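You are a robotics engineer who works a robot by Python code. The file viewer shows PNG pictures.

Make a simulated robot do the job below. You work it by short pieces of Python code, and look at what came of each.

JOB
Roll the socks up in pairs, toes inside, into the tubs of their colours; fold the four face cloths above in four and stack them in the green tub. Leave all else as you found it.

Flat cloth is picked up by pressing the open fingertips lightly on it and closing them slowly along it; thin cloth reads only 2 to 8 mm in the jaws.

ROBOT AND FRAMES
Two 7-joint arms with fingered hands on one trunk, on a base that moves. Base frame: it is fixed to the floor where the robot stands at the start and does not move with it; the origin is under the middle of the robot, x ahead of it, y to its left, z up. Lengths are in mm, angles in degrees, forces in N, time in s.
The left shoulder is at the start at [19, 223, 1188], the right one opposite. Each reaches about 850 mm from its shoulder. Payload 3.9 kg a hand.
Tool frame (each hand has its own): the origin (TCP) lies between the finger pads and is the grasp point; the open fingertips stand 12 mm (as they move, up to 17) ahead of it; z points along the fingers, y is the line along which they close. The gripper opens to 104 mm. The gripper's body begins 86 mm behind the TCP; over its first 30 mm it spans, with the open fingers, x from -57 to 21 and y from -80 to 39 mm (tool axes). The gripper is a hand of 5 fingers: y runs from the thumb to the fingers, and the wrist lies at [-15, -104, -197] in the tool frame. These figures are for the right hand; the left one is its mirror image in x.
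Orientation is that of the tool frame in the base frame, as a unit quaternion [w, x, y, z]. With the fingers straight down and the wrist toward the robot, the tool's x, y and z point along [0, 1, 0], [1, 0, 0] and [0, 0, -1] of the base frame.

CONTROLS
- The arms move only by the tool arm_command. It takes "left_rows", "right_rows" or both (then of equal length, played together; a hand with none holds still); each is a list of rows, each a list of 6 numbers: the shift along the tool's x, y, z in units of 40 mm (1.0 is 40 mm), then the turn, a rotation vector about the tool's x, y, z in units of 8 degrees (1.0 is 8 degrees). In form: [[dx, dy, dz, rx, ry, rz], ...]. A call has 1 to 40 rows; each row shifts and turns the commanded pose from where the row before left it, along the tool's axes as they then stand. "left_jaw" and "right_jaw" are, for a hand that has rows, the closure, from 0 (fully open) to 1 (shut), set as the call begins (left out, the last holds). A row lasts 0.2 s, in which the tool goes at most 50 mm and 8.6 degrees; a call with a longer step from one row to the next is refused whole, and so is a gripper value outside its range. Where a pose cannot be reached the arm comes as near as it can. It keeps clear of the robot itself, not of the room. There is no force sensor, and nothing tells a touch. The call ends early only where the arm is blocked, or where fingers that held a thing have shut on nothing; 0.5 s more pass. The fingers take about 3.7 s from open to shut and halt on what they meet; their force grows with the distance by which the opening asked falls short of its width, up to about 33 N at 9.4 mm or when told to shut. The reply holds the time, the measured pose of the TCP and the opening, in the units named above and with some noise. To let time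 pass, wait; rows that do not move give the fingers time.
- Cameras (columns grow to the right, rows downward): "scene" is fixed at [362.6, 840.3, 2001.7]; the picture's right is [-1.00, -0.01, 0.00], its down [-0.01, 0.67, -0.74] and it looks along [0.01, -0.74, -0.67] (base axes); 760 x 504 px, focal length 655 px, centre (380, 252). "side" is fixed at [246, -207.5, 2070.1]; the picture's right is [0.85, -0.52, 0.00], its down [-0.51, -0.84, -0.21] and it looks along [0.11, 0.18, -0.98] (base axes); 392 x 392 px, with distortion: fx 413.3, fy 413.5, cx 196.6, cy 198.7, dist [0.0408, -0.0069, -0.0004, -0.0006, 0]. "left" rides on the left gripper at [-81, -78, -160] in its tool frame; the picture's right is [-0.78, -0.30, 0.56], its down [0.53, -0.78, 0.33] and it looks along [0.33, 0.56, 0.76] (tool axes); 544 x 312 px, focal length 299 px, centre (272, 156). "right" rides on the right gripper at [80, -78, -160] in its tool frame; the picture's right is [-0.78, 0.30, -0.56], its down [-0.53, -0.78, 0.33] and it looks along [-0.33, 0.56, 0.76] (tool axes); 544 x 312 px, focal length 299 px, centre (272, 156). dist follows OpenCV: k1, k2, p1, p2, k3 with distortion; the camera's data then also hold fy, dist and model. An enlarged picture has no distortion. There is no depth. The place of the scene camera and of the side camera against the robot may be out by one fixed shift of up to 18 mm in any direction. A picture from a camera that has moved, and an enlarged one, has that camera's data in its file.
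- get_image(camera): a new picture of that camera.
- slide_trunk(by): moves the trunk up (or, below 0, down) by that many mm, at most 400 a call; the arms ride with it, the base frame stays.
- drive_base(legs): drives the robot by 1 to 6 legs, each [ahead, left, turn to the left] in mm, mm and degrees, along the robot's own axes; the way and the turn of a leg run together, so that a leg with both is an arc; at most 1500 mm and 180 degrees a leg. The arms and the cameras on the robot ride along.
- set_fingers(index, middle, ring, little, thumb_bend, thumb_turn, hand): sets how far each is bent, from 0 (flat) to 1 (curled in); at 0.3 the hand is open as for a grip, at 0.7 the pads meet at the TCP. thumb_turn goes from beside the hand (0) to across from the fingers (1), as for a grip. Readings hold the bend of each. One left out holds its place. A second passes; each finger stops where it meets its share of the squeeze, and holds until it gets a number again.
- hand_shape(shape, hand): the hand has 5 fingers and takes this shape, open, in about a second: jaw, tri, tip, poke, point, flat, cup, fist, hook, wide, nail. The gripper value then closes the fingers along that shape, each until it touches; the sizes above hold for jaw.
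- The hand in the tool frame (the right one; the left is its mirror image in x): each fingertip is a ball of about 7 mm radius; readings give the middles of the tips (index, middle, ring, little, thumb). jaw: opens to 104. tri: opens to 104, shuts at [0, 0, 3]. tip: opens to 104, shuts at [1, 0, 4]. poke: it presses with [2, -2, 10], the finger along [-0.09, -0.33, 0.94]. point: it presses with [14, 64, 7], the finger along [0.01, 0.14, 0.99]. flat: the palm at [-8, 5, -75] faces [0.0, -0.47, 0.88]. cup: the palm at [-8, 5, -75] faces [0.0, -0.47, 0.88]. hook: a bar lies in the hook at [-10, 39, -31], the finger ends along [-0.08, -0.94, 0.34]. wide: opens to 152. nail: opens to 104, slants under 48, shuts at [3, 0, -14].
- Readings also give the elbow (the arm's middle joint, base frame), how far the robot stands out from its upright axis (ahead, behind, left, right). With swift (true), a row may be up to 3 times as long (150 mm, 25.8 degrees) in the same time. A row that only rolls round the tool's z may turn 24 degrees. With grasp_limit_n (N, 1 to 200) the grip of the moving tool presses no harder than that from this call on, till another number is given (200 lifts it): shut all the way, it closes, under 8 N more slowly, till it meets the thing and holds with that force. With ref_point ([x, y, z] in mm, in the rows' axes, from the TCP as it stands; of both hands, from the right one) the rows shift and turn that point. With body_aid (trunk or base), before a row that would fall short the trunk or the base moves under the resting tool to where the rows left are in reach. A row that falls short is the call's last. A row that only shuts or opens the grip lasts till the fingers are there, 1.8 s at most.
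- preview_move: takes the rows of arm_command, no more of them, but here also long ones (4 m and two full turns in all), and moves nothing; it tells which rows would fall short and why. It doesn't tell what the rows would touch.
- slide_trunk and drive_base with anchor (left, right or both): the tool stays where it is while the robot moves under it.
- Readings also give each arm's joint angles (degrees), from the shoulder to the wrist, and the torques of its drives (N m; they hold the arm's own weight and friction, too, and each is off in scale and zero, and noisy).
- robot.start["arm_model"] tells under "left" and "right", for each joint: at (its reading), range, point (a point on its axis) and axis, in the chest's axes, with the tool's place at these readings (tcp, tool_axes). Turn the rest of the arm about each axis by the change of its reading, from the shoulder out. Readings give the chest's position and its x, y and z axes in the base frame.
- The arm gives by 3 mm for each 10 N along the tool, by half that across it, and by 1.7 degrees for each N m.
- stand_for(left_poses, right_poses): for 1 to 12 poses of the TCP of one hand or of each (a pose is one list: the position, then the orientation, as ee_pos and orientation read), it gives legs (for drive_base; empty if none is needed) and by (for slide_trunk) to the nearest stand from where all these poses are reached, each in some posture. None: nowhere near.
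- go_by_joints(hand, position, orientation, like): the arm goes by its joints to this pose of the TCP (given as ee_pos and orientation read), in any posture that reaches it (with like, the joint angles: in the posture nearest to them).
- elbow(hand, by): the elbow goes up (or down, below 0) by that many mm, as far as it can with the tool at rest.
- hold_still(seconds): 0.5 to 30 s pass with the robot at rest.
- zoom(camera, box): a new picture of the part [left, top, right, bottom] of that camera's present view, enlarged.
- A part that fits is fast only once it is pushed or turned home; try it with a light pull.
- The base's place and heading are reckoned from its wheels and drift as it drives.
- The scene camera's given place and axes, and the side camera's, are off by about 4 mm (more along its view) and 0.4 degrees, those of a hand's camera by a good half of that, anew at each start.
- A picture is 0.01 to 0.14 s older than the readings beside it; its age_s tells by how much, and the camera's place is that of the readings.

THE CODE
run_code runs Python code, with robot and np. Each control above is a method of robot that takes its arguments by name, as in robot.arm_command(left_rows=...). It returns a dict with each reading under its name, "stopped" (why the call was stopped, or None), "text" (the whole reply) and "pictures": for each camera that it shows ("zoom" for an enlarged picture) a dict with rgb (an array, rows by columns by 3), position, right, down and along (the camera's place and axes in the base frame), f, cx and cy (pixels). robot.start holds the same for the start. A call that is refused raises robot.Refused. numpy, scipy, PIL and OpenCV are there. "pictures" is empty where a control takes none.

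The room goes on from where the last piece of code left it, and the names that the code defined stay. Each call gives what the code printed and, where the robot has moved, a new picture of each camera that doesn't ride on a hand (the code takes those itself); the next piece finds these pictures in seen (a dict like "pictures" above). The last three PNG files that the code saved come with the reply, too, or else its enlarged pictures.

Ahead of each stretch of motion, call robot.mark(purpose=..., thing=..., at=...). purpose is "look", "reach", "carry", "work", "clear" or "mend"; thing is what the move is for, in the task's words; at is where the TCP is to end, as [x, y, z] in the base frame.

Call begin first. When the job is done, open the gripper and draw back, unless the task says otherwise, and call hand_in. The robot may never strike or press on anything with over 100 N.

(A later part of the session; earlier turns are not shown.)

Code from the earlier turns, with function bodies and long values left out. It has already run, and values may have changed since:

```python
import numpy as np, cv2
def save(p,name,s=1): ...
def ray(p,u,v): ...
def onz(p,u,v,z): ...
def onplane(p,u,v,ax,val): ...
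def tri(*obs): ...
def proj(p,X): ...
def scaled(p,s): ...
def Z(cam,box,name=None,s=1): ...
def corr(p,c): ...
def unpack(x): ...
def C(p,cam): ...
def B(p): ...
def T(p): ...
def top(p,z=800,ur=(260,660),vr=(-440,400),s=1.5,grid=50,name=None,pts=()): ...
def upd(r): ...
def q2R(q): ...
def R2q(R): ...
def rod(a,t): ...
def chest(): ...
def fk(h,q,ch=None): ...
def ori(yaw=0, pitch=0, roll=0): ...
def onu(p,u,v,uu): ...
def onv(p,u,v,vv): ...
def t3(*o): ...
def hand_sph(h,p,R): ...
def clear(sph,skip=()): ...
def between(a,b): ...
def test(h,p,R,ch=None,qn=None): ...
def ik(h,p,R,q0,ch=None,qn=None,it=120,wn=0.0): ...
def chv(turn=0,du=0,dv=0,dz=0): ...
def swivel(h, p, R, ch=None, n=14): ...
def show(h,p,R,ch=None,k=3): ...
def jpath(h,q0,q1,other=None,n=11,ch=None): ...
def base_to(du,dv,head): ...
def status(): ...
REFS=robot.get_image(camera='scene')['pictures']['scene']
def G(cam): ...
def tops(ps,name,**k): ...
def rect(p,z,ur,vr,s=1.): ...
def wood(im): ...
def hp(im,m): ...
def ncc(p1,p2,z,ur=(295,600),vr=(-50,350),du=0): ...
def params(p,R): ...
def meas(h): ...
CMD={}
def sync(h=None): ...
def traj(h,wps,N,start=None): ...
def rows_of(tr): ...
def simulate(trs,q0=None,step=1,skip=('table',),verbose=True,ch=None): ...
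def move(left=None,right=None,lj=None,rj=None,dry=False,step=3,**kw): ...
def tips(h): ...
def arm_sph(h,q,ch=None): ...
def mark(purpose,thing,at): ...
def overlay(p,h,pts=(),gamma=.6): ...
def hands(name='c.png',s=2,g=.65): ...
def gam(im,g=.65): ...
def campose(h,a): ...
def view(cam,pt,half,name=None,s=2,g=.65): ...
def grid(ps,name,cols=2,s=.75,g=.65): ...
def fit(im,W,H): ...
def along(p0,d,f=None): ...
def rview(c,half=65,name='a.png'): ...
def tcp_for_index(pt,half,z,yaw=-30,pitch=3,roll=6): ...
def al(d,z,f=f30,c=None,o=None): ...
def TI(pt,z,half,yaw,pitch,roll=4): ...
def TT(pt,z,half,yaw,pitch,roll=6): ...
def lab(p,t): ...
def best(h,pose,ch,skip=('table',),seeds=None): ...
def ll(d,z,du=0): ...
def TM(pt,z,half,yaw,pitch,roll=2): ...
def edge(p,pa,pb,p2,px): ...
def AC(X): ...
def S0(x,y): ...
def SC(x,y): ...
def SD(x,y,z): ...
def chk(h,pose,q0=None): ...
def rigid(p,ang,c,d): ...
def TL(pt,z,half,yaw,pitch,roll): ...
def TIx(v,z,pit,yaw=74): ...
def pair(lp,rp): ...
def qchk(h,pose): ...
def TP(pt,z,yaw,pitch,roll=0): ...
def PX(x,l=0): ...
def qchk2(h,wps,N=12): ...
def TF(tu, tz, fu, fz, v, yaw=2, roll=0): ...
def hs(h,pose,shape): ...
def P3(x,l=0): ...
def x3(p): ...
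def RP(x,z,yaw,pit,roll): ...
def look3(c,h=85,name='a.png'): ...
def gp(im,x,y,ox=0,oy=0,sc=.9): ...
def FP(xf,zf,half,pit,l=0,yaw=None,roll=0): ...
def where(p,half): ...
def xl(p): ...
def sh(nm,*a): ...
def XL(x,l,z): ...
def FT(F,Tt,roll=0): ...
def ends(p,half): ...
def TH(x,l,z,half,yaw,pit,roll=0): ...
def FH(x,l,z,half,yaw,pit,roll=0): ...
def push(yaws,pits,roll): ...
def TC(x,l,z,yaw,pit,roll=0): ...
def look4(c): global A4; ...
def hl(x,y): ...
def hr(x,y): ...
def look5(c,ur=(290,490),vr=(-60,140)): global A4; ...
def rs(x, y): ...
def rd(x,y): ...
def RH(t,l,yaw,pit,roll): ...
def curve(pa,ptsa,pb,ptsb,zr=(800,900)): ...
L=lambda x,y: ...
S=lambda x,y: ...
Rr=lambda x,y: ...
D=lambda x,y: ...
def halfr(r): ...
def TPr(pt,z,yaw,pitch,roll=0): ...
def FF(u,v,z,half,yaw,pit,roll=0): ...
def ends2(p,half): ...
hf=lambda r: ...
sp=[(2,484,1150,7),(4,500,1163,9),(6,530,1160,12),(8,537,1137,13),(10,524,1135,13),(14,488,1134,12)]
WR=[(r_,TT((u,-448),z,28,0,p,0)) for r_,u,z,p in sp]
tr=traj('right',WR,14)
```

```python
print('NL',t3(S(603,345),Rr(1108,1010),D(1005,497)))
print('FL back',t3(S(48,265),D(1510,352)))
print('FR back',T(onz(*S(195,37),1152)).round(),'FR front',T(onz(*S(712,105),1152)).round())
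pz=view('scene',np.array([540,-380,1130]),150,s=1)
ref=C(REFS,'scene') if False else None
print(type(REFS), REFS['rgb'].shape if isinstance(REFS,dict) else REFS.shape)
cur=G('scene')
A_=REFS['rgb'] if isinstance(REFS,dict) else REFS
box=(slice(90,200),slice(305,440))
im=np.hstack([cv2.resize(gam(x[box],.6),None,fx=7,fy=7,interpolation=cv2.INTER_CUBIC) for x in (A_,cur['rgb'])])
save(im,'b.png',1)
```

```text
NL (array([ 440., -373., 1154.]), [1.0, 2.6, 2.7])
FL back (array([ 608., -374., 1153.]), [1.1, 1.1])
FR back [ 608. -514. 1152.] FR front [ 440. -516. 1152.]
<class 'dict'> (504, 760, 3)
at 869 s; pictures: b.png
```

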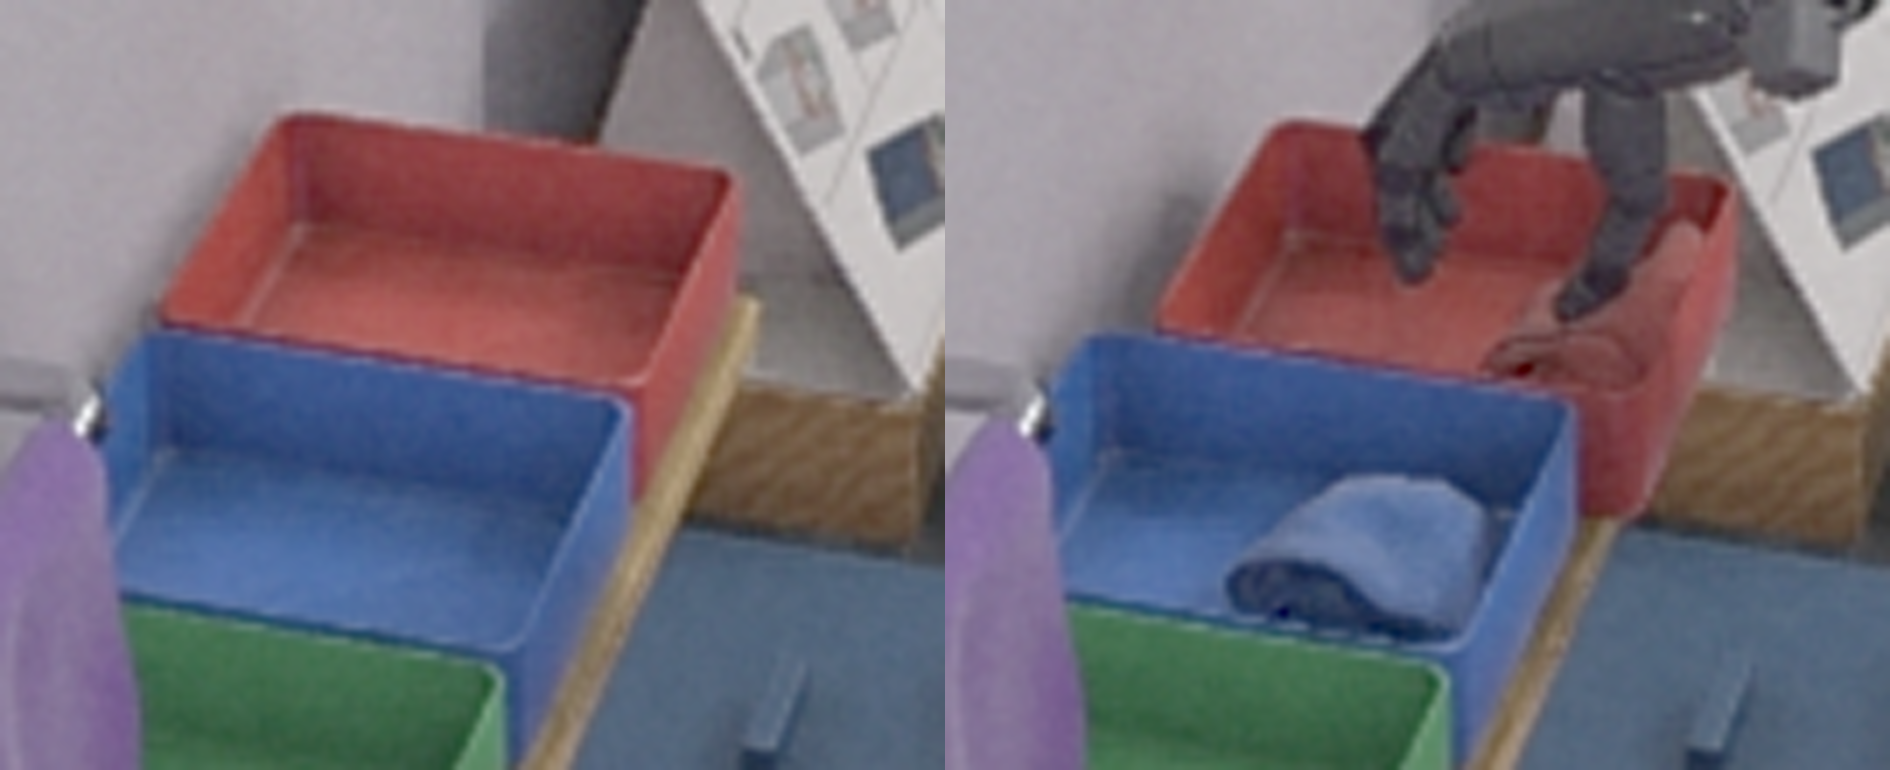

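```python
WR=[(3,TT((486,-448),1170,28,0,10,0)),(6,FF(470,-440,1182,28,0,14)),(9,FF(418,-434,1168,28,0,20)),(11,FF(414,-434,1143,28,0,24))]
tr=traj('right',WR,11);print([np.concatenate([e[[0,2]] for e in ends2(p,28)]) for p in tr])
trs=move(right=WR,dry=True,step=2)
```

```text
[array([ 543., 1146.,  488., 1134.]), array([ 543., 1154.,  488., 1143.]), array([ 542., 1171.,  487., 1160.]), array([ 541., 1180.,  486., 1170.]), array([ 527., 1180.,  472., 1170.]), array([ 497., 1181.,  442., 1169.]), array([ 470., 1182.,  416., 1168.]), array([ 448., 1180.,  394., 1165.]), array([ 428., 1175.,  375., 1158.]), array([ 418., 1168.,  365., 1149.]), array([ 415., 1154.,  363., 1132.]), array([ 414., 1143.,  363., 1120.])]
max step 29.7 2.5
 0 r [-26 133  -8  65  -3  34 134] e0 [(-2, 'tubs', 'thm'), (59, 'shelf', 'thm')] | (412, 'cam', 'up')
 2 r [-26 135  -9  61  -3  39 137] e0 [(25, 'tubs', 'thm'), (65, 'wall', 'fm')] | (411, 'cam', 'up')
 4 r [-21 135 -11  65  -4  39 137] e0 [(37, 'tubs', 'thm'), (81, 'wall', 'fm')] | (415, 'cam', 'up')
 6 r [ -3 133 -22  82  -7  31 135] e0 [(56, 'tubs', 'fm'), (112, 'shelf', 'thm')] | (428, 'cam', 'up')
 8 r [ 11 132 -32  93  -8  25 132] e0 [(52, 'tubs', 'fm'), (111, 'shelf', 'fm')] | (434, 'cam', 'up')
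10 r [ 20 127 -39  99 -10  19 127] e0 [(41, 'tubs', 'fm'), (94, 'shelf', 'fm')] | (436, 'cam', 'up')
11 r [ 23 125 -41 101 -10  16 126] e0 [(35, 'tubs', 'fm'), (84, 'shelf', 'fm')] | (436, 'cam', 'up')
every row is in reach
right fingertips at the last pose, as now bent (base frame): [[285.0, -522.0, 1143.0], [280.0, -538.0, 1143.0], [274.0, -554.0, 1146.0], [267.0, -567.0, 1158.0], [232.0, -514.0, 1120.0]]
at 869 s; pictures: scene, side
```

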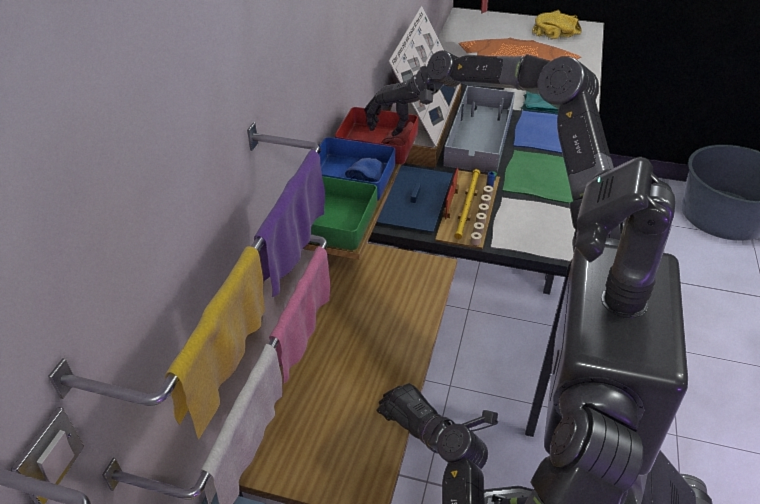

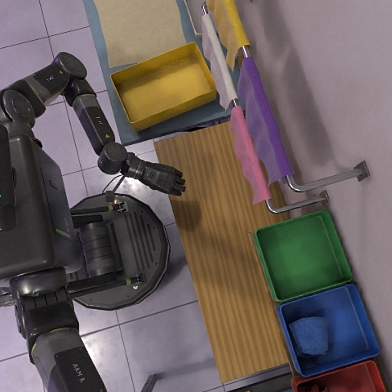

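```python
mark('mend','red tub',WR[-1][1])
r=move(right=WR)
print(np.round(tips('right')))
a,s,l,b=look3(np.array([470,-440,1130]),80)
```

```text
right at [ 3.8520e+02 -4.3440e+02  1.1351e+03  0.0000e+00  2.4400e+01 -2.0000e-01] off [-1.9 -0.4  0.5  0.   0.4 -0.2] gap 41.8 elb [ -67. -361. 1362.]
[[ 412. -428. 1142.]
 [ 412. -446. 1143.]
 [ 411. -462. 1146.]
 [ 407. -477. 1158.]
 [ 360. -435. 1121.]]
at 872 s; pictures: scene, side, a.png
```

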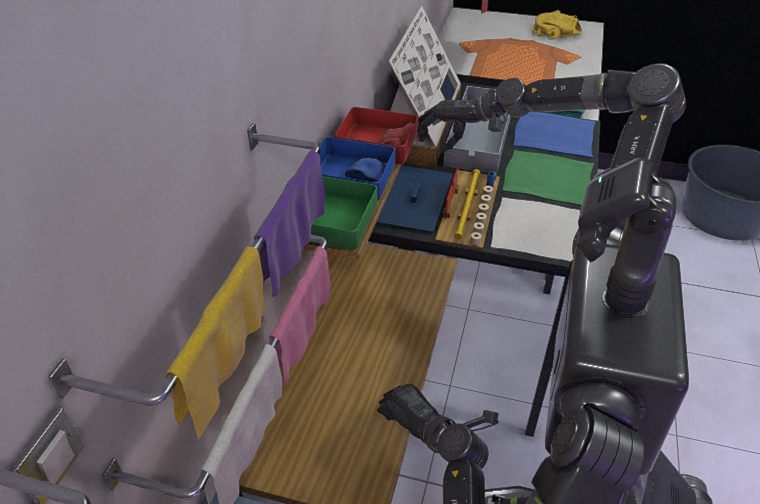

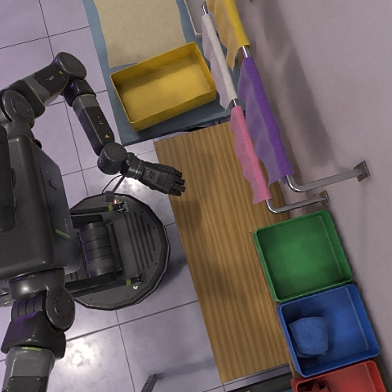

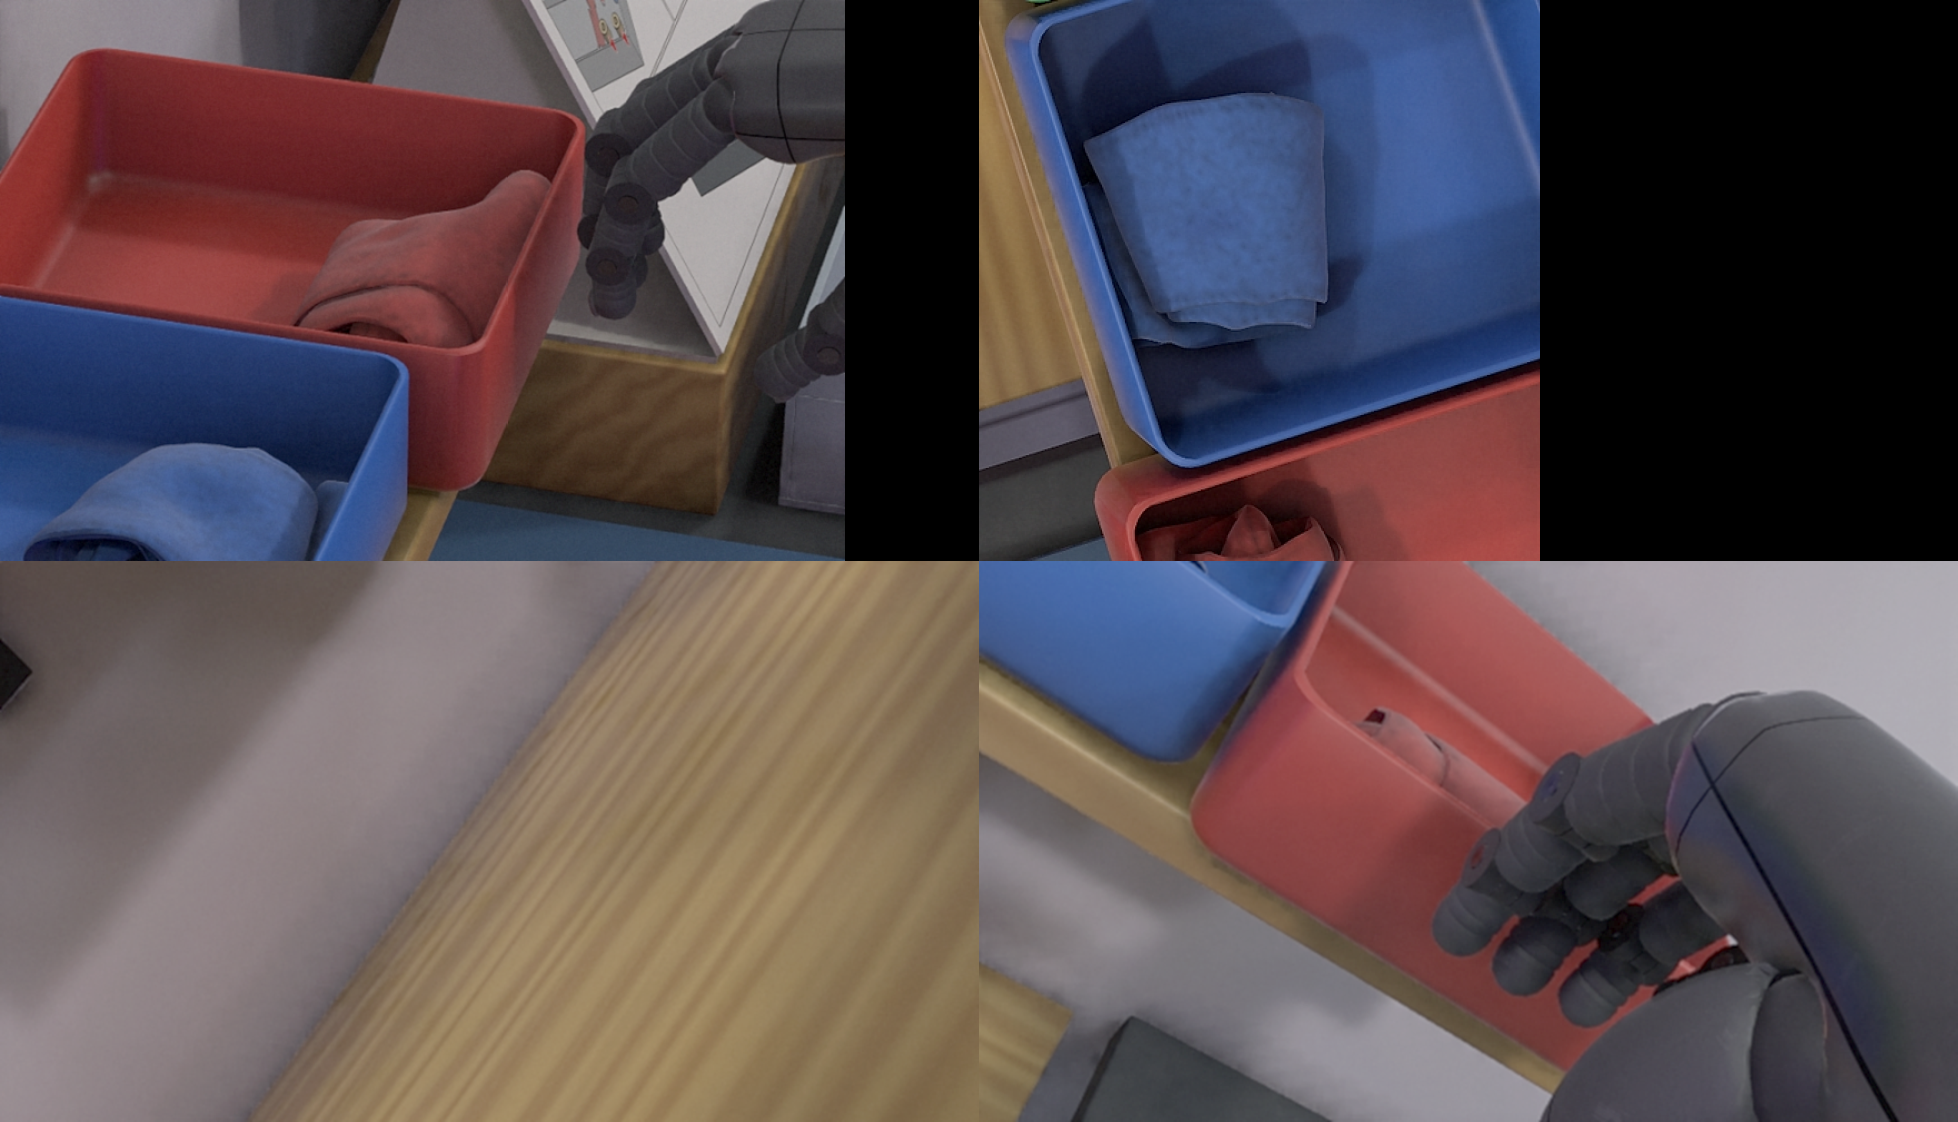

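```python
WR=[(2,FF(424,-434,1142,28,0,24)),(7,FF(442,-434,1142,28,0,24))]
mark('mend','red tub',WR[-1][1])
r=move(right=WR)
print(np.round(tips('right')))
cur=G('scene')
im=np.hstack([cv2.resize(gam(x[box],.6),None,fx=7,fy=7,interpolation=cv2.INTER_CUBIC) for x in (A_,cur['rgb'])])
save(im,'b.png',1)
```

```text
right at [ 4.1220e+02 -4.3370e+02  1.1338e+03  1.0000e-01  2.4300e+01 -1.0000e-01] off [-2.9  0.3  0.2  0.1  0.3 -0.1] gap 42.7 elb [ -40. -365. 1362.]
[[ 439. -428. 1141.]
 [ 439. -445. 1142.]
 [ 438. -461. 1145.]
 [ 434. -476. 1157.]
 [ 387. -434. 1120.]]
at 874 s; pictures: scene, side, b.png
```

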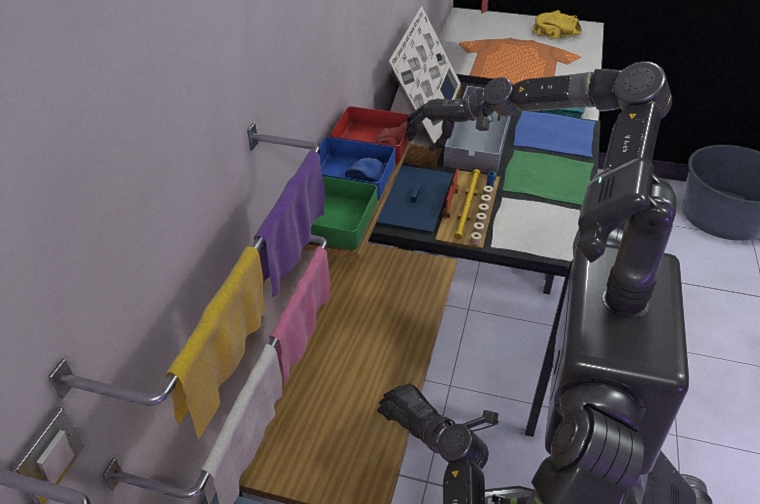

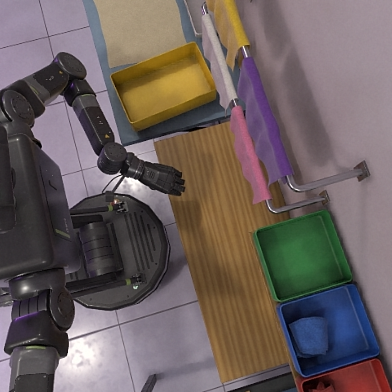

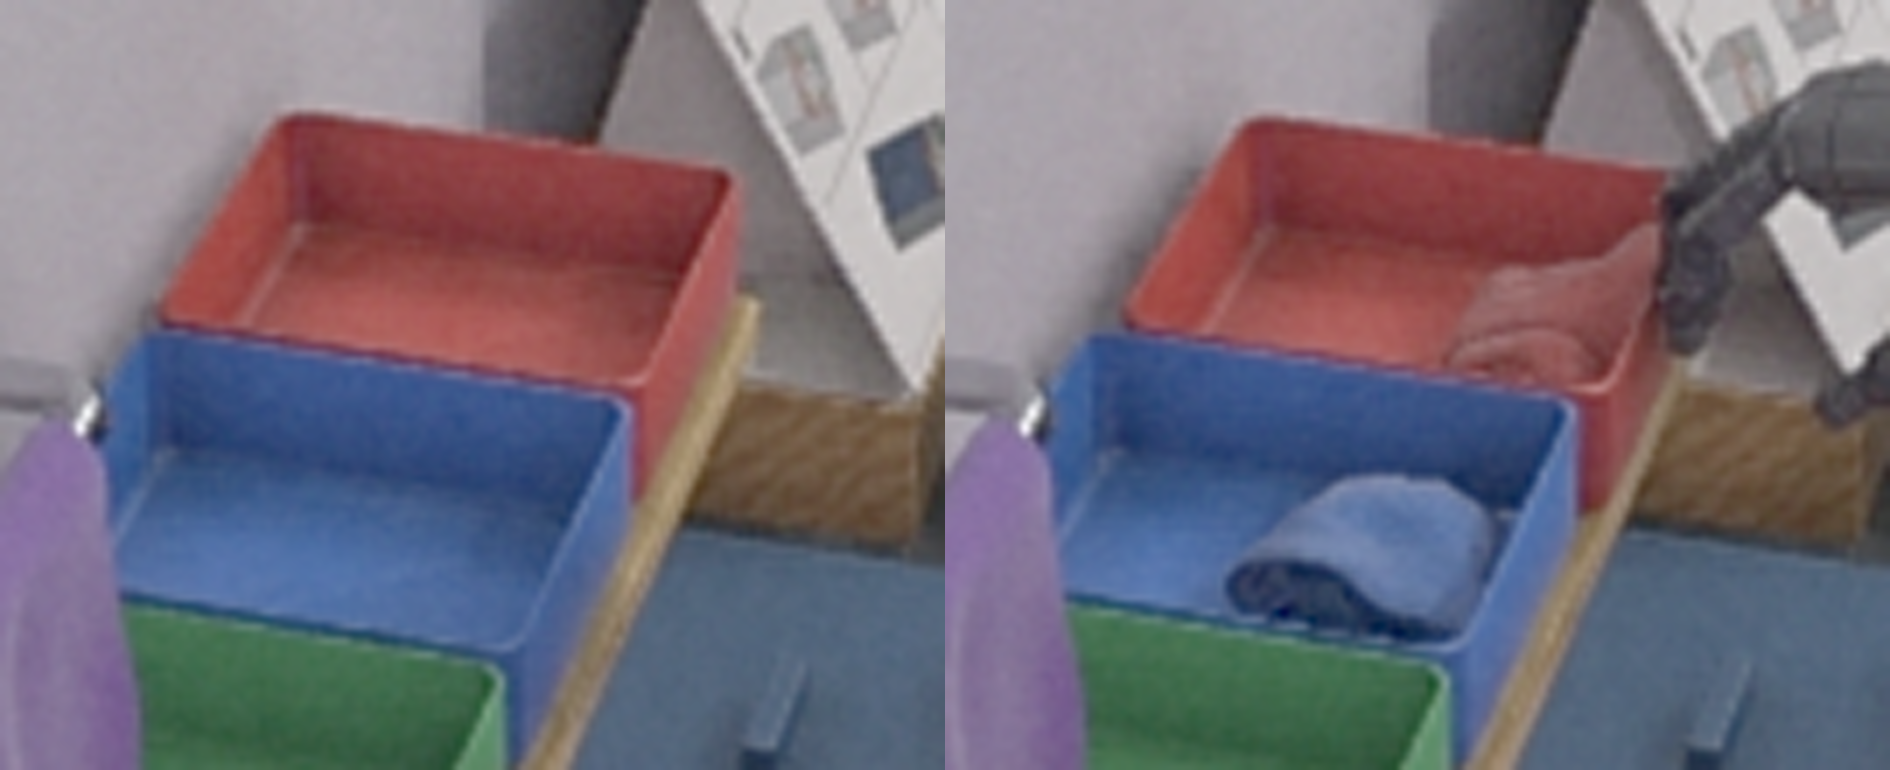

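```python
KP={'right':{'low1':[504,33,1140,0,76,14],'up1':[504,31,1362,0,76,14],'low2':[504,292,1140,0,76,20],'up2':[504,293,1362,0,76,20],'back':[430,33,1190,0,70,14],'lay0':[480,33,935,0,45,14],'lay1':[345,33,818,0,38,14],'mid':[400,130,811,85,0,0],'rise':[390,-128,1180,0,15,0],'rim':[450,-128,1190,0,15,0],'tub':[592,-128,1125,0,20,0]},
'left':{'low1':[504,230,1140,0,76,-14],'up1':[504,229,1362,0,76,-14],'low2':[504,490,1140,0,76,-10],'up2':[504,490,1362,0,76,-10],'back':[430,230,1190,0,70,-14],'lay0':[480,230,935,0,45,-14],'lay1':[345,230,818,0,38,-14]}}
for du,dv in ((-31,137),(-110,165),(-150,165)):
    ch=chv(-15.3,du,dv,0);print('base',du,dv)
    for h in KP:
        for k,p in KP[h].items():
            o=best(h,p,ch,skip=('table','lowcloth','upcloth','tubs'))
            print(' ',h[0],k,None if o is None else (o[1].round().astype(int),T(fk(h,o[1],ch)[2][3]).round(),o[3][:2],round(o[4])))
```

```text
base -31 137
  r low1 (array([ 16,   4, -14, 124,  -9, -25,  18]), array([  89., -104.,  876.]), [(35, 'lowrail', 'fm'), (39, 'shelf', 'palm')], 20)
  r up1 (array([ 56,   4, -14, 123,   1, -62,  18]), array([ 265., -102., 1013.]), [(35, 'uprail', 'fm'), (129, 'shelf', 'fore')], 21)
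  r low2 (array([ 37,  -8, -53,  97, -62, -43,  72]), array([186., -26., 934.]), [(130, 'wall', 'fm'), (190, 'tray', 'cam')], 15)
  r up2 (array([ 76,  -8, -52,  97, -26, -65,  60]), array([ 300.,  -22., 1111.]), [(91, 'shelf', 'elb'), (124, 'bracket', 'elb')], 15)
  r back None
  r lay0 (array([  3,   6, -15, 120,  -5, -37,  21]), array([  14., -115.,  862.]), [(68, 'shelf', 'kn'), (77, 'bracket', 'kn')], 24)
  r lay1 (array([-25,   7, -16, 124, -18, -21,  29]), array([-141., -122.,  888.]), [(209, 'shelf', 'lit'), (218, 'bracket', 'lit')], 20)
  r mid (array([ 36,  16, -41,  92,  59, -80, -42]), array([ 180., -163.,  933.]), [(59, 'shelf', 'wrist'), (91, 'bracket', 'wrist')], 35)
  r rise (array([ 79,  63, -38, 131,  65, -99,  53]), array([ 147., -372., 1167.]), [(121, 'shelf', 'fm'), (133, 'lowrail', 'fm')], 13)
  r rim (array([ 81,  56, -42, 119,  59, -96,  47]), array([ 180., -351., 1167.]), [(117, 'shelf', 'thm'), (120, 'lowrail', 'fm')], 19)
  r tub (array([ 57,  19,  -9,  96,  19, -92,  10]), array([ 255., -190., 1029.]), [(-5, 'wall', 'fm'), (32, 'shelf', 'thm')], 23)
  l low1 (array([ 16,   2, -15, 124, -11, -25,  18]), array([ 90., 369., 876.]), [(51, 'ltable', 'elb'), (54, 'tray', 'fore')], 20)
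  l up1 (array([ 58,   8, -19, 123,  -2, -63,  26]), array([ 269.,  398., 1024.]), [(63, 'tray', 'elb'), (131, 'ltable', 'elb')], 21)
  l low2 (array([  7,  39,  11, 116,  40,  -9,   7]), array([ 29., 569., 938.]), [(87, 'tray', 'fore'), (125, 'ltable', 'fore')], 28)
  l up2 (array([ 47,  42,   9, 115,  42, -46,  13]), array([ 174.,  579., 1031.]), [(81, 'tray', 'elb'), (136, 'wall', 'fm')], 29)
  l back None
  l lay0 (array([  3,   5, -17, 120,  -8, -38,  22]), array([ 16., 381., 862.]), [(54, 'tray', 'fore'), (69, 'ltable', 'fore')], 24)
  l lay1 (array([-25,   6, -18, 123, -21, -21,  29]), array([-140.,  387.,  887.]), [(71, 'ltable', 'flange'), (76, 'tray', 'flange')], 21)
base -110 165
  r low1 (array([ 27,   7, -11, 108,   1, -18,  14]), array([ 64., -93., 901.]), [(35, 'lowrail', 'fm'), (39, 'shelf', 'palm')], 30)
  r up1 (array([ 59,   6, -10, 107,   8, -49,  14]), array([ 193.,  -89., 1027.]), [(35, 'uprail', 'fm'), (134, 'wall', 'fm')], 29)
  r low2 (array([ 44,  -6, -46,  86, -63, -33,  80]), array([135.,  -7., 956.]), [(130, 'wall', 'fm'), (190, 'tray', 'cam')], 17)
  r up2 (array([ 75,  -6, -46,  85, -25, -50,  60]), array([ 223.,   -7., 1110.]), [(130, 'wall', 'fm'), (169, 'shelf', 'elb')], 17)
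  r back (array([ 27,   9, -11, 128,   1, -44,  18]), array([  67., -105.,  904.]), [(99, 'shelf', 'thm'), (113, 'lowrail', 'thm')], 16)
  r lay0 (array([ 15,   8, -12, 105,   4, -34,  17]), array([   3., -101.,  877.]), [(68, 'shelf', 'kn'), (77, 'bracket', 'kn')], 31)
  r lay1 (array([-11,   9, -12, 115,  -2, -24,  19]), array([-145., -103.,  867.]), [(209, 'shelf', 'lit'), (218, 'bracket', 'lit')], 29)
  r mid (array([ 46,  13, -39,  71,  65, -79, -54]), array([ 143., -121.,  967.]), [(59, 'shelf', 'wrist'), (91, 'bracket', 'wrist')], 36)
  r rise (array([ 69,  51, -27, 115,  53, -99,  36]), array([ 112., -307., 1122.]), [(121, 'shelf', 'fm'), (133, 'lowrail', 'fm')], 16)
  r rim (array([ 74,  44, -30, 101,  48, -96,  29]), array([ 145., -278., 1129.]), [(117, 'shelf', 'thm'), (120, 'lowrail', 'fm')], 19)
  r tub (array([ 67,  18, -10,  73,  19, -78,   4]), array([ 200., -155., 1073.]), [(-5, 'wall', 'fm'), (32, 'shelf', 'thm')], 37)
  l low1 (array([ 27,  -3, -15, 106, -12, -18,  17]), array([ 66., 364., 901.]), [(74, 'tray', 'fore'), (82, 'ltable', 'fore')], 20)
  l up1 (array([ 59,  -3, -15, 105,  -4, -49,  17]), array([ 195.,  365., 1030.]), [(76, 'tray', 'elb'), (134, 'wall', 'fm')], 20)
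  l low2 (array([ 23,  34,  -1, 103,  34,  -8,   6]), array([ 27., 570., 942.]), [(89, 'tray', 'fore'), (128, 'ltable', 'fore')], 41)
  l up2 (array([ 56,  31,   0, 102,  37, -41,   5]), array([ 148.,  558., 1042.]), [(102, 'tray', 'elb'), (136, 'wall', 'fm')], 42)
  l back (array([ 28,  -1, -20, 125, -12, -45,  19]), array([ 72., 376., 904.]), [(78, 'ltable', 'elb'), (93, 'tray', 'fore')], 19)
  l lay0 (array([ 16,   0, -18, 103,  -9, -35,  23]), array([  9., 383., 876.]), [(57, 'tray', 'fore'), (77, 'ltable', 'fore')], 23)
  l lay1 (array([-10,   2, -20, 112, -19, -26,  28]), array([-137.,  391.,  863.]), [(71, 'ltable', 'flange'), (76, 'tray', 'flange')], 25)
base -150 165
  r low1 (array([ 32,   6, -11,  99,   3, -14,  13]), array([ 51., -89., 917.]), [(35, 'lowrail', 'fm'), (39, 'shelf', 'palm')], 29)
  r up1 (array([ 61,   5, -10,  98,   9, -42,  11]), array([ 161.,  -83., 1040.]), [(35, 'uprail', 'fm'), (134, 'wall', 'fm')], 28)
  r low2 (array([ 47, -10, -41,  76, -70, -27,  87]), array([106.,   9., 972.]), [(130, 'wall', 'fm'), (190, 'tray', 'cam')], 13)
  r up2 (array([ 76,  -9, -42,  75, -27, -42,  61]), array([ 183.,    6., 1117.]), [(130, 'wall', 'fm'), (212, 'shelf', 'elb')], 14)
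  r back (array([ 31,   8, -11, 120,   3, -40,  16]), array([ 47., -99., 916.]), [(99, 'shelf', 'thm'), (113, 'lowrail', 'thm')], 24)
  r lay0 (array([ 22,   8, -13,  96,   6, -31,  16]), array([ -3., -98., 889.]), [(68, 'shelf', 'kn'), (77, 'bracket', 'kn')], 31)
  r lay1 (array([ -4,   9, -12, 109,   0, -25,  19]), array([-144., -103.,  863.]), [(209, 'shelf', 'lit'), (218, 'bracket', 'lit')], 32)
  r mid (array([ 52,   9, -38,  57,  66, -77, -61]), array([129., -97., 991.]), [(59, 'shelf', 'wrist'), (91, 'bracket', 'wrist')], 32)
  r rise (array([ 71,  47, -29, 106,  49, -97,  32]), array([  92., -289., 1122.]), [(121, 'shelf', 'fm'), (133, 'lowrail', 'fm')], 18)
  r rim (array([ 71,  31, -19,  92,  35, -98,  18]), array([ 141., -223., 1107.]), [(117, 'shelf', 'thm'), (120, 'lowrail', 'fm')], 17)
  r tub (array([ 73,  15, -11,  58,  18, -71,   1]), array([ 175., -140., 1105.]), [(-5, 'wall', 'fm'), (32, 'shelf', 'thm')], 38)
  l low1 (array([ 32,  -4, -13,  96, -10, -14,  16]), array([ 52., 360., 918.]), [(86, 'tray', 'fore'), (100, 'ltable', 'fore')], 19)
  l up1 (array([ 62,  -4, -13,  95,  -3, -42,  16]), array([ 162.,  361., 1044.]), [(100, 'tray', 'elb'), (134, 'wall', 'fm')], 19)
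  l low2 (array([31, 34, -7, 93, 36, -4,  5]), array([ 19., 569., 959.]), [(98, 'tray', 'fore'), (136, 'wall', 'fm')], 51)
  l up2 (array([ 60,  29,  -2,  92,  38, -36,   0]), array([ 124.,  546., 1055.]), [(127, 'tray', 'elb'), (136, 'wall', 'fm')], 52)
  l back (array([ 32,  -1, -18, 117, -10, -40,  19]), array([ 52., 373., 916.]), [(102, 'ltable', 'elb'), (113, 'tray', 'fore')], 22)
  l lay0 (array([ 22,  -1, -16,  94,  -7, -32,  21]), array([  2., 377., 888.]), [(61, 'tray', 'fore'), (86, 'ltable', 'fore')], 22)
  l lay1 (array([ -3,   1, -19, 106, -16, -27,  27]), array([-137.,  388.,  860.]), [(71, 'ltable', 'flange'), (76, 'tray', 'flange')], 24)
at 874 s; pictures: none, as the robot has not moved
```

```python
leg=base_to(-110,165,-15.3);print(leg)
mark('clear','red tub',[333,-406,1134,0,24,0])
r=upd(robot.drive_base(legs=[leg]));print(r['stopped'])
sync('left');sync('right');status();print(CMD)
```

```text
[-78.82284626724626, 28.19888201147411, 0.29999999999999893]
None
left tcp [245.8 182.7 867.1] gap 0.0 q [ 26  42 -71 132 -21 -51  54] elb [ 18. 595. 959.] [(106, 'table', 'thm'), (125, 'tray', 'flange'), (135, 'ltable', 'flange')]
right tcp [ 337.8 -403.2 1133.9] gap 42.0 q [ 15 124 -35  97  -8  15 125] elb [-115. -336. 1362.] [(79, 'tubs', 'fm'), (111, 'shelf', 'fm'), (253, 'wall', 'fm')]
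t 875.3 base [-112.7  165.9] -15.1 chest z 1189.5 stopped None
{'left': array([245.79277372, 182.73467757, 867.1       , -42.22311691,
        32.21701076,   9.16612133]), 'right': array([ 3.37755215e+02, -4.03164699e+02,  1.13390000e+03,  4.31873472e-01,
        2.42914974e+01, -4.17351101e-02])}
at 875 s; pictures: scene, side
```

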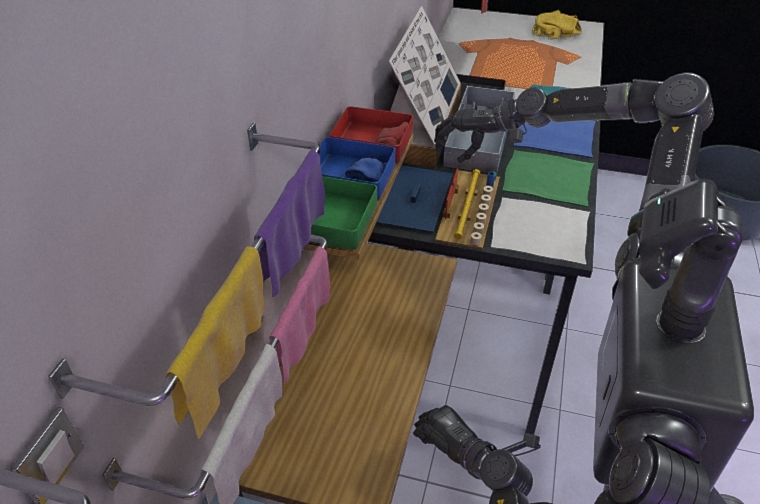

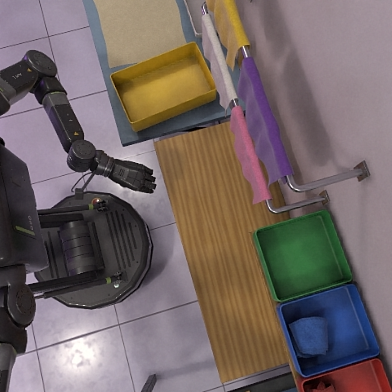

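```python
mark('reach','pink face cloth',[440,33,1125,0,76,14])
for h in ('right','left'):
    r=upd(robot.hand_shape(shape='tip',hand=h))
for h in ('right','left'):
    m=meas(h);Rm=T(ori(*m[3:]).T).T;print(h,[(Rm.T@(t-m[:3])).round() for t in tips(h)])
WR=[(7,[345,-230,1110,0,42,4]),(14,[375,-40,1105,0,62,11]),(20,[445,33,1126,0,76,14])]
WL=[(7,[290,205,960,-25,48,0]),(14,[370,225,1080,-8,66,-9]),(20,[445,230,1126,0,76,-14])]
trs=move(left=WL,right=WR,dry=True,step=2)
```

```text
right [array([-1., 59.,  3.]), array([ -9.,  -4., -47.]), array([-24.,  -7., -55.]), array([-36.,  -8., -61.]), array([  1., -60.,   2.])]
left [array([ 0., 57.,  2.]), array([  9.,  -4., -47.]), array([ 25.,  -7., -55.]), array([ 36.,  -8., -61.]), array([  0., -58.,   2.])]
max step 33.1 3.9
 0 l [ 26  42 -71 132 -21 -51  54] e0 [(126, 'tray', 'flange'), (135, 'ltable', 'flange')] | r [ 16 124 -35  97  -8  15 125] e0 [(79, 'tubs', 'fm'), (109, 'shelf', 'fm')] | (433, 'cam', 'up')
 2 l [ 25  42 -70 133 -22 -51  56] e0 [(125, 'tray', 'flange'), (138, 'ltable', 'flange')] | r [ 19 123 -36 103  -8  10 124] e0 [(79, 'tubs', 'fm'), (108, 'shelf', 'fm')] | (431, 'cam', 'up')
 4 l [ 23  43 -66 135 -26 -51  61] e0 [(126, 'tray', 'flange'), (146, 'ltable', 'flange')] | r [ 24 120 -39 115  -9  -3 123] e0 [(81, 'tubs', 'fm'), (106, 'shelf', 'fm')] | (424, 'cam', 'up')
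 6 l [ 22  42 -62 136 -31 -52  65] e0 [(129, 'tray', 'flange'), (157, 'ltable', 'fore')] | r [ 28 115 -41 126 -11 -18 121] e0 [(83, 'tubs', 'fm'), (104, 'shelf', 'fm')] | (397, 'cam', 'cam')
 8 l [ 22  41 -58 137 -34 -53  68] e0 [(135, 'tray', 'flange'), (157, 'ltable', 'elb')] | r [ 27 107 -39 133 -14 -31 118] e0 [(85, 'tubs', 'fm'), (105, 'shelf', 'fm')] | (330, 'cam', 'cam')
10 l [ 24  39 -55 137 -35 -53  69] e0 [(135, 'tray', 'fore'), (147, 'ltable', 'elb')] | r [ 23  94 -32 138 -14 -42 107] e0 [(84, 'tubs', 'fm'), (102, 'shelf', 'fm')] | (260, 'cam', 'cam')
12 l [ 26  36 -52 135 -37 -53  70] e0 [(129, 'tray', 'fore'), (134, 'ltable', 'elb')] | r [ 24  74 -32 140 -17 -49  92] e0 [(79, 'tubs', 'fm'), (98, 'shelf', 'fm')] | (193, 'cam', 'cam')
14 l [ 29  34 -50 132 -39 -52  72] e0 [(117, 'lowcloth', 'fm'), (118, 'tray', 'fore')] | r [ 26  61 -36 138 -26 -50  86] e0 [(72, 'tubs', 'fm'), (91, 'shelf', 'fm')] | (143, 'cam', 'cam')
16 l [ 32  31 -48 126 -43 -49  74] e0 [(92, 'lowcloth', 'fm'), (104, 'tray', 'fore')] | r [ 28  51 -39 132 -35 -47  84] e0 [(54, 'tubs', 'fm'), (81, 'shelf', 'fm')] | (107, 'cam', 'cam')
18 l [ 34  28 -47 120 -47 -45  78] e0 [(69, 'lowcloth', 'fm'), (85, 'upcloth', 'fm')] | r [ 31  42 -41 124 -44 -42  86] e0 [(38, 'tubs', 'lit'), (74, 'lowcloth', 'fm')] | (79, 'cam', 'cam')
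20 l [ 35  27 -46 117 -49 -43  80] e0 [(59, 'lowcloth', 'fm'), (72, 'upcloth', 'fm')] | r [ 33  38 -41 120 -48 -39  88] e0 [(36, 'tubs', 'lit'), (61, 'lowcloth', 'fm')] | (67, 'cam', 'cam')
every row is in reach
left fingertips at the last pose, as now bent (base frame): [[506.0, 101.0, 1182.0], [455.0, 136.0, 1133.0], [455.0, 154.0, 1131.0], [455.0, 167.0, 1130.0], [479.0, 108.0, 1068.0]]
right fingertips at the last pose, as now bent (base frame): [[454.0, -90.0, 1181.0], [392.0, -94.0, 1132.0], [383.0, -110.0, 1130.0], [377.0, -120.0, 1130.0], [427.0, -82.0, 1066.0]]
at 877 s; pictures: scene, side
```

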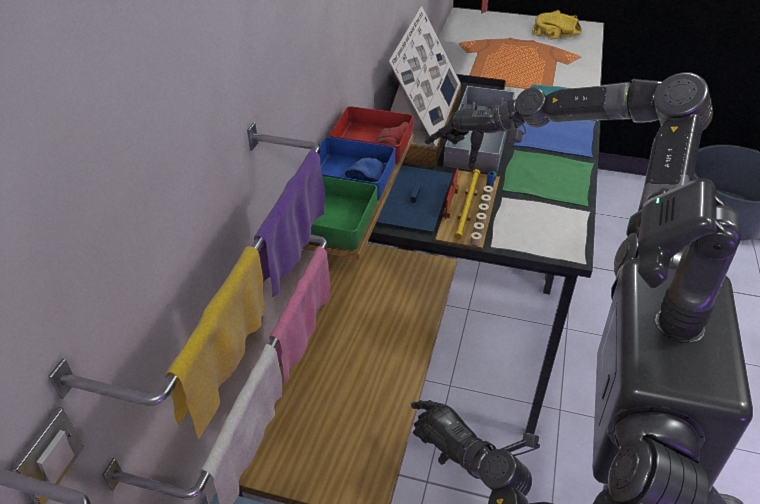

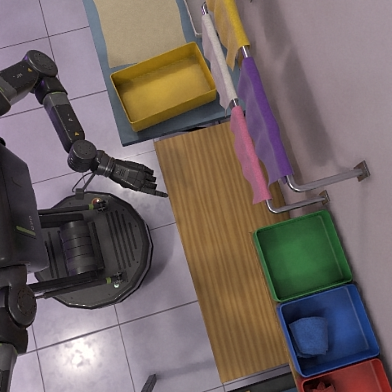

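```python
r=move(left=WL,right=WR,lj=0.66,rj=0.66,grasp_limit_n=5)
status()
PLf=G('left');PRt=G('right')
grid([PLf,PRt],'a.png',cols=2,s=1.8,g=.6)
```

```text
left at [ 4.4570e+02  2.3130e+02  1.1259e+03 -4.0000e-01  7.5800e+01 -1.3400e+01] off [ 0.7  1.3 -0.1 -0.4 -0.2  0.6] gap 35.5 elb [ 85. 525. 949.]
right at [4.4560e+02 3.2500e+01 1.1247e+03 1.1000e+00 7.5700e+01 1.2800e+01] off [ 0.6 -0.5 -1.3  1.1 -0.3 -1.2] gap 33.6 elb [  59. -253.  970.]
left tcp [ 445.7  231.3 1125.9] gap 35.5 q [ 35  27 -46 118 -49 -43  79] elb [ 85. 525. 949.] [(59, 'lowcloth', 'fm'), (71, 'upcloth', 'fm'), (84, 'tray', 'fore')]
right tcp [ 445.6   32.5 1124.7] gap 33.6 q [ 33  39 -41 120 -47 -39  87] elb [  59. -253.  970.] [(37, 'tubs', 'lit'), (60, 'lowcloth', 'fm'), (67, 'lowrail', 'fm')]
t 884.4 base [-112.4  165.8] -15.1 chest z 1189.1 stopped None
at 884 s; pictures: scene, side
```

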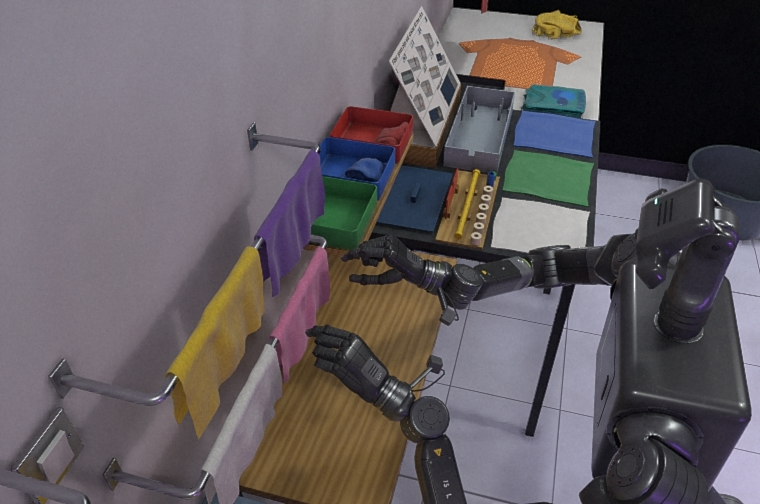

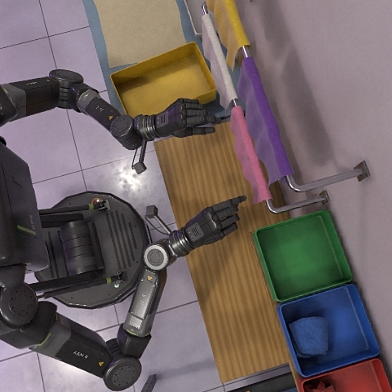

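```python
PLf=G('left');PRt=G('right')
im=np.hstack([cv2.resize(gam(p['rgb'],.6),None,fx=1.8,fy=1.8,interpolation=cv2.INTER_CUBIC) for p in (PLf,PRt)])
save(im,'b.png',1)
```

```text
at 884 s; pictures: b.png
```

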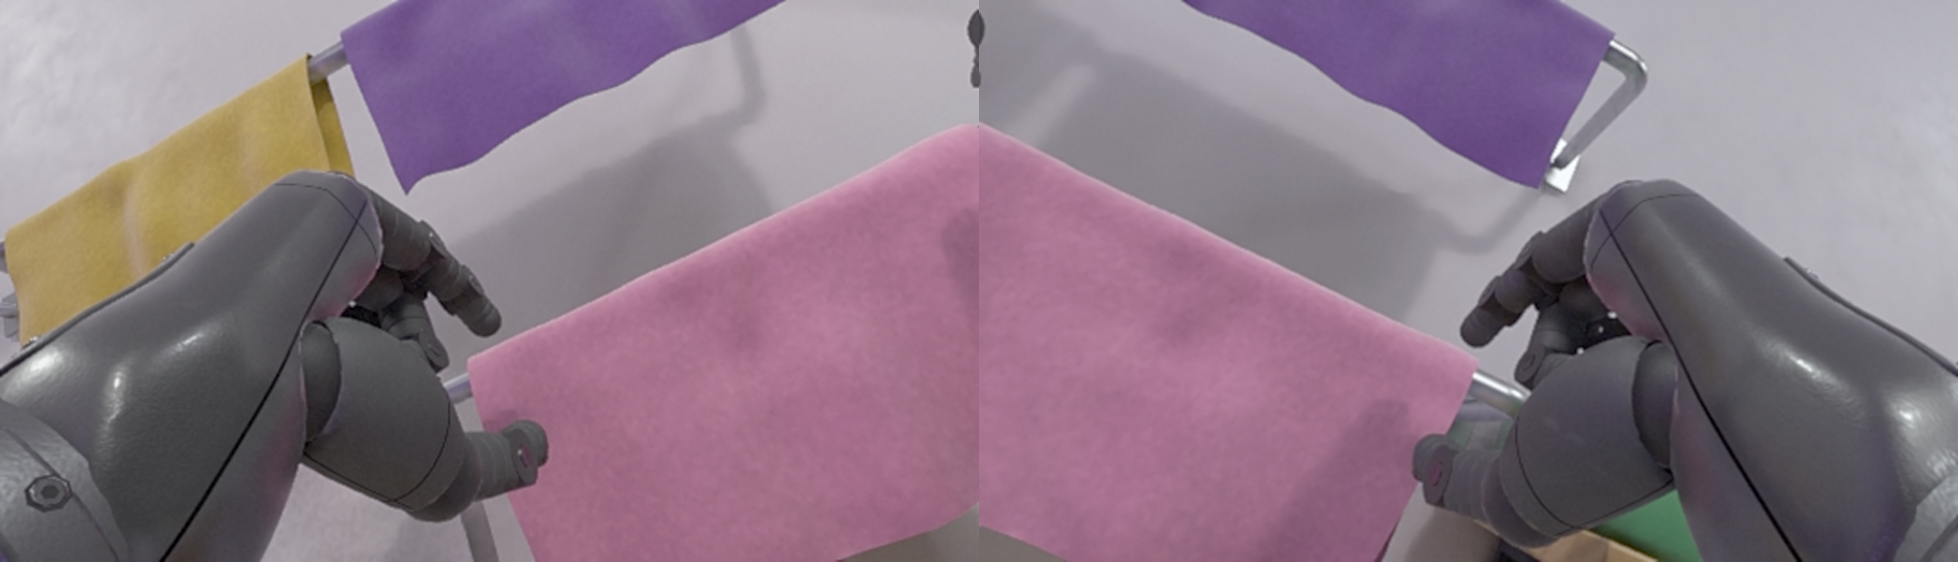

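```python
print(np.round(tips('left')[[0,4]],1),np.round(tips('right')[[0,4]],1))
def drawpts(p,pts,col=(0,255,0),r=None,g=.7):
    im=gam(p['rgb'],g).copy()
    for q in pts:
        x,y=proj(p,B(np.array(q[:3],float)));dd=(B(np.array(q[:3],float))-p['position'])@p['along'];rr=(q[3] if len(q)>3 else 1)*p['f']/dd
        cv2.circle(im,(int(round(x*16)),int(round(y*16))),int(max(2,rr)*16),col,1,cv2.LINE_AA,4)
    return im
def pts_now(): return [list(t)+[7] for h in('left','right') for t in tips(h)[[0,4]]]
rail=[[509,v,1141,9] for v in (5,262)]
V=[view('side',(480,30,1140),62,s=1),view('side',(480,245,1140),62,s=1),view('scene',(480,30,1140),70,s=1),view('scene',(480,245,1140),60,s=1)]
ims=[drawpts(p,pts_now()+rail) for p in V];print([i.shape for i in ims])
save(np.hstack([cv2.resize(i,(900,900)) for i in ims[:2]]),'a.png')
save(np.hstack([cv2.resize(i,(950,630)) for i in ims[2:]]),'b.png')
V2=[view('left',(495,245,1140),45,s=1),view('right',(495,15,1140),45,s=1)]
save(np.hstack([cv2.resize(drawpts(p,pts_now()+rail),(979,562)) for p in V2]),'c.png')
```

```text
[[ 455.6  230.4 1149.1]
 [ 442.9  230.8 1099.9]] [[ 456.5   34.  1147.9]
 [ 442.2   33.6 1100.2]]
[(392, 392, 3), (392, 392, 3), (504, 760, 3), (504, 760, 3)]
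at 884 s; pictures: a.png, b.png, c.png
```

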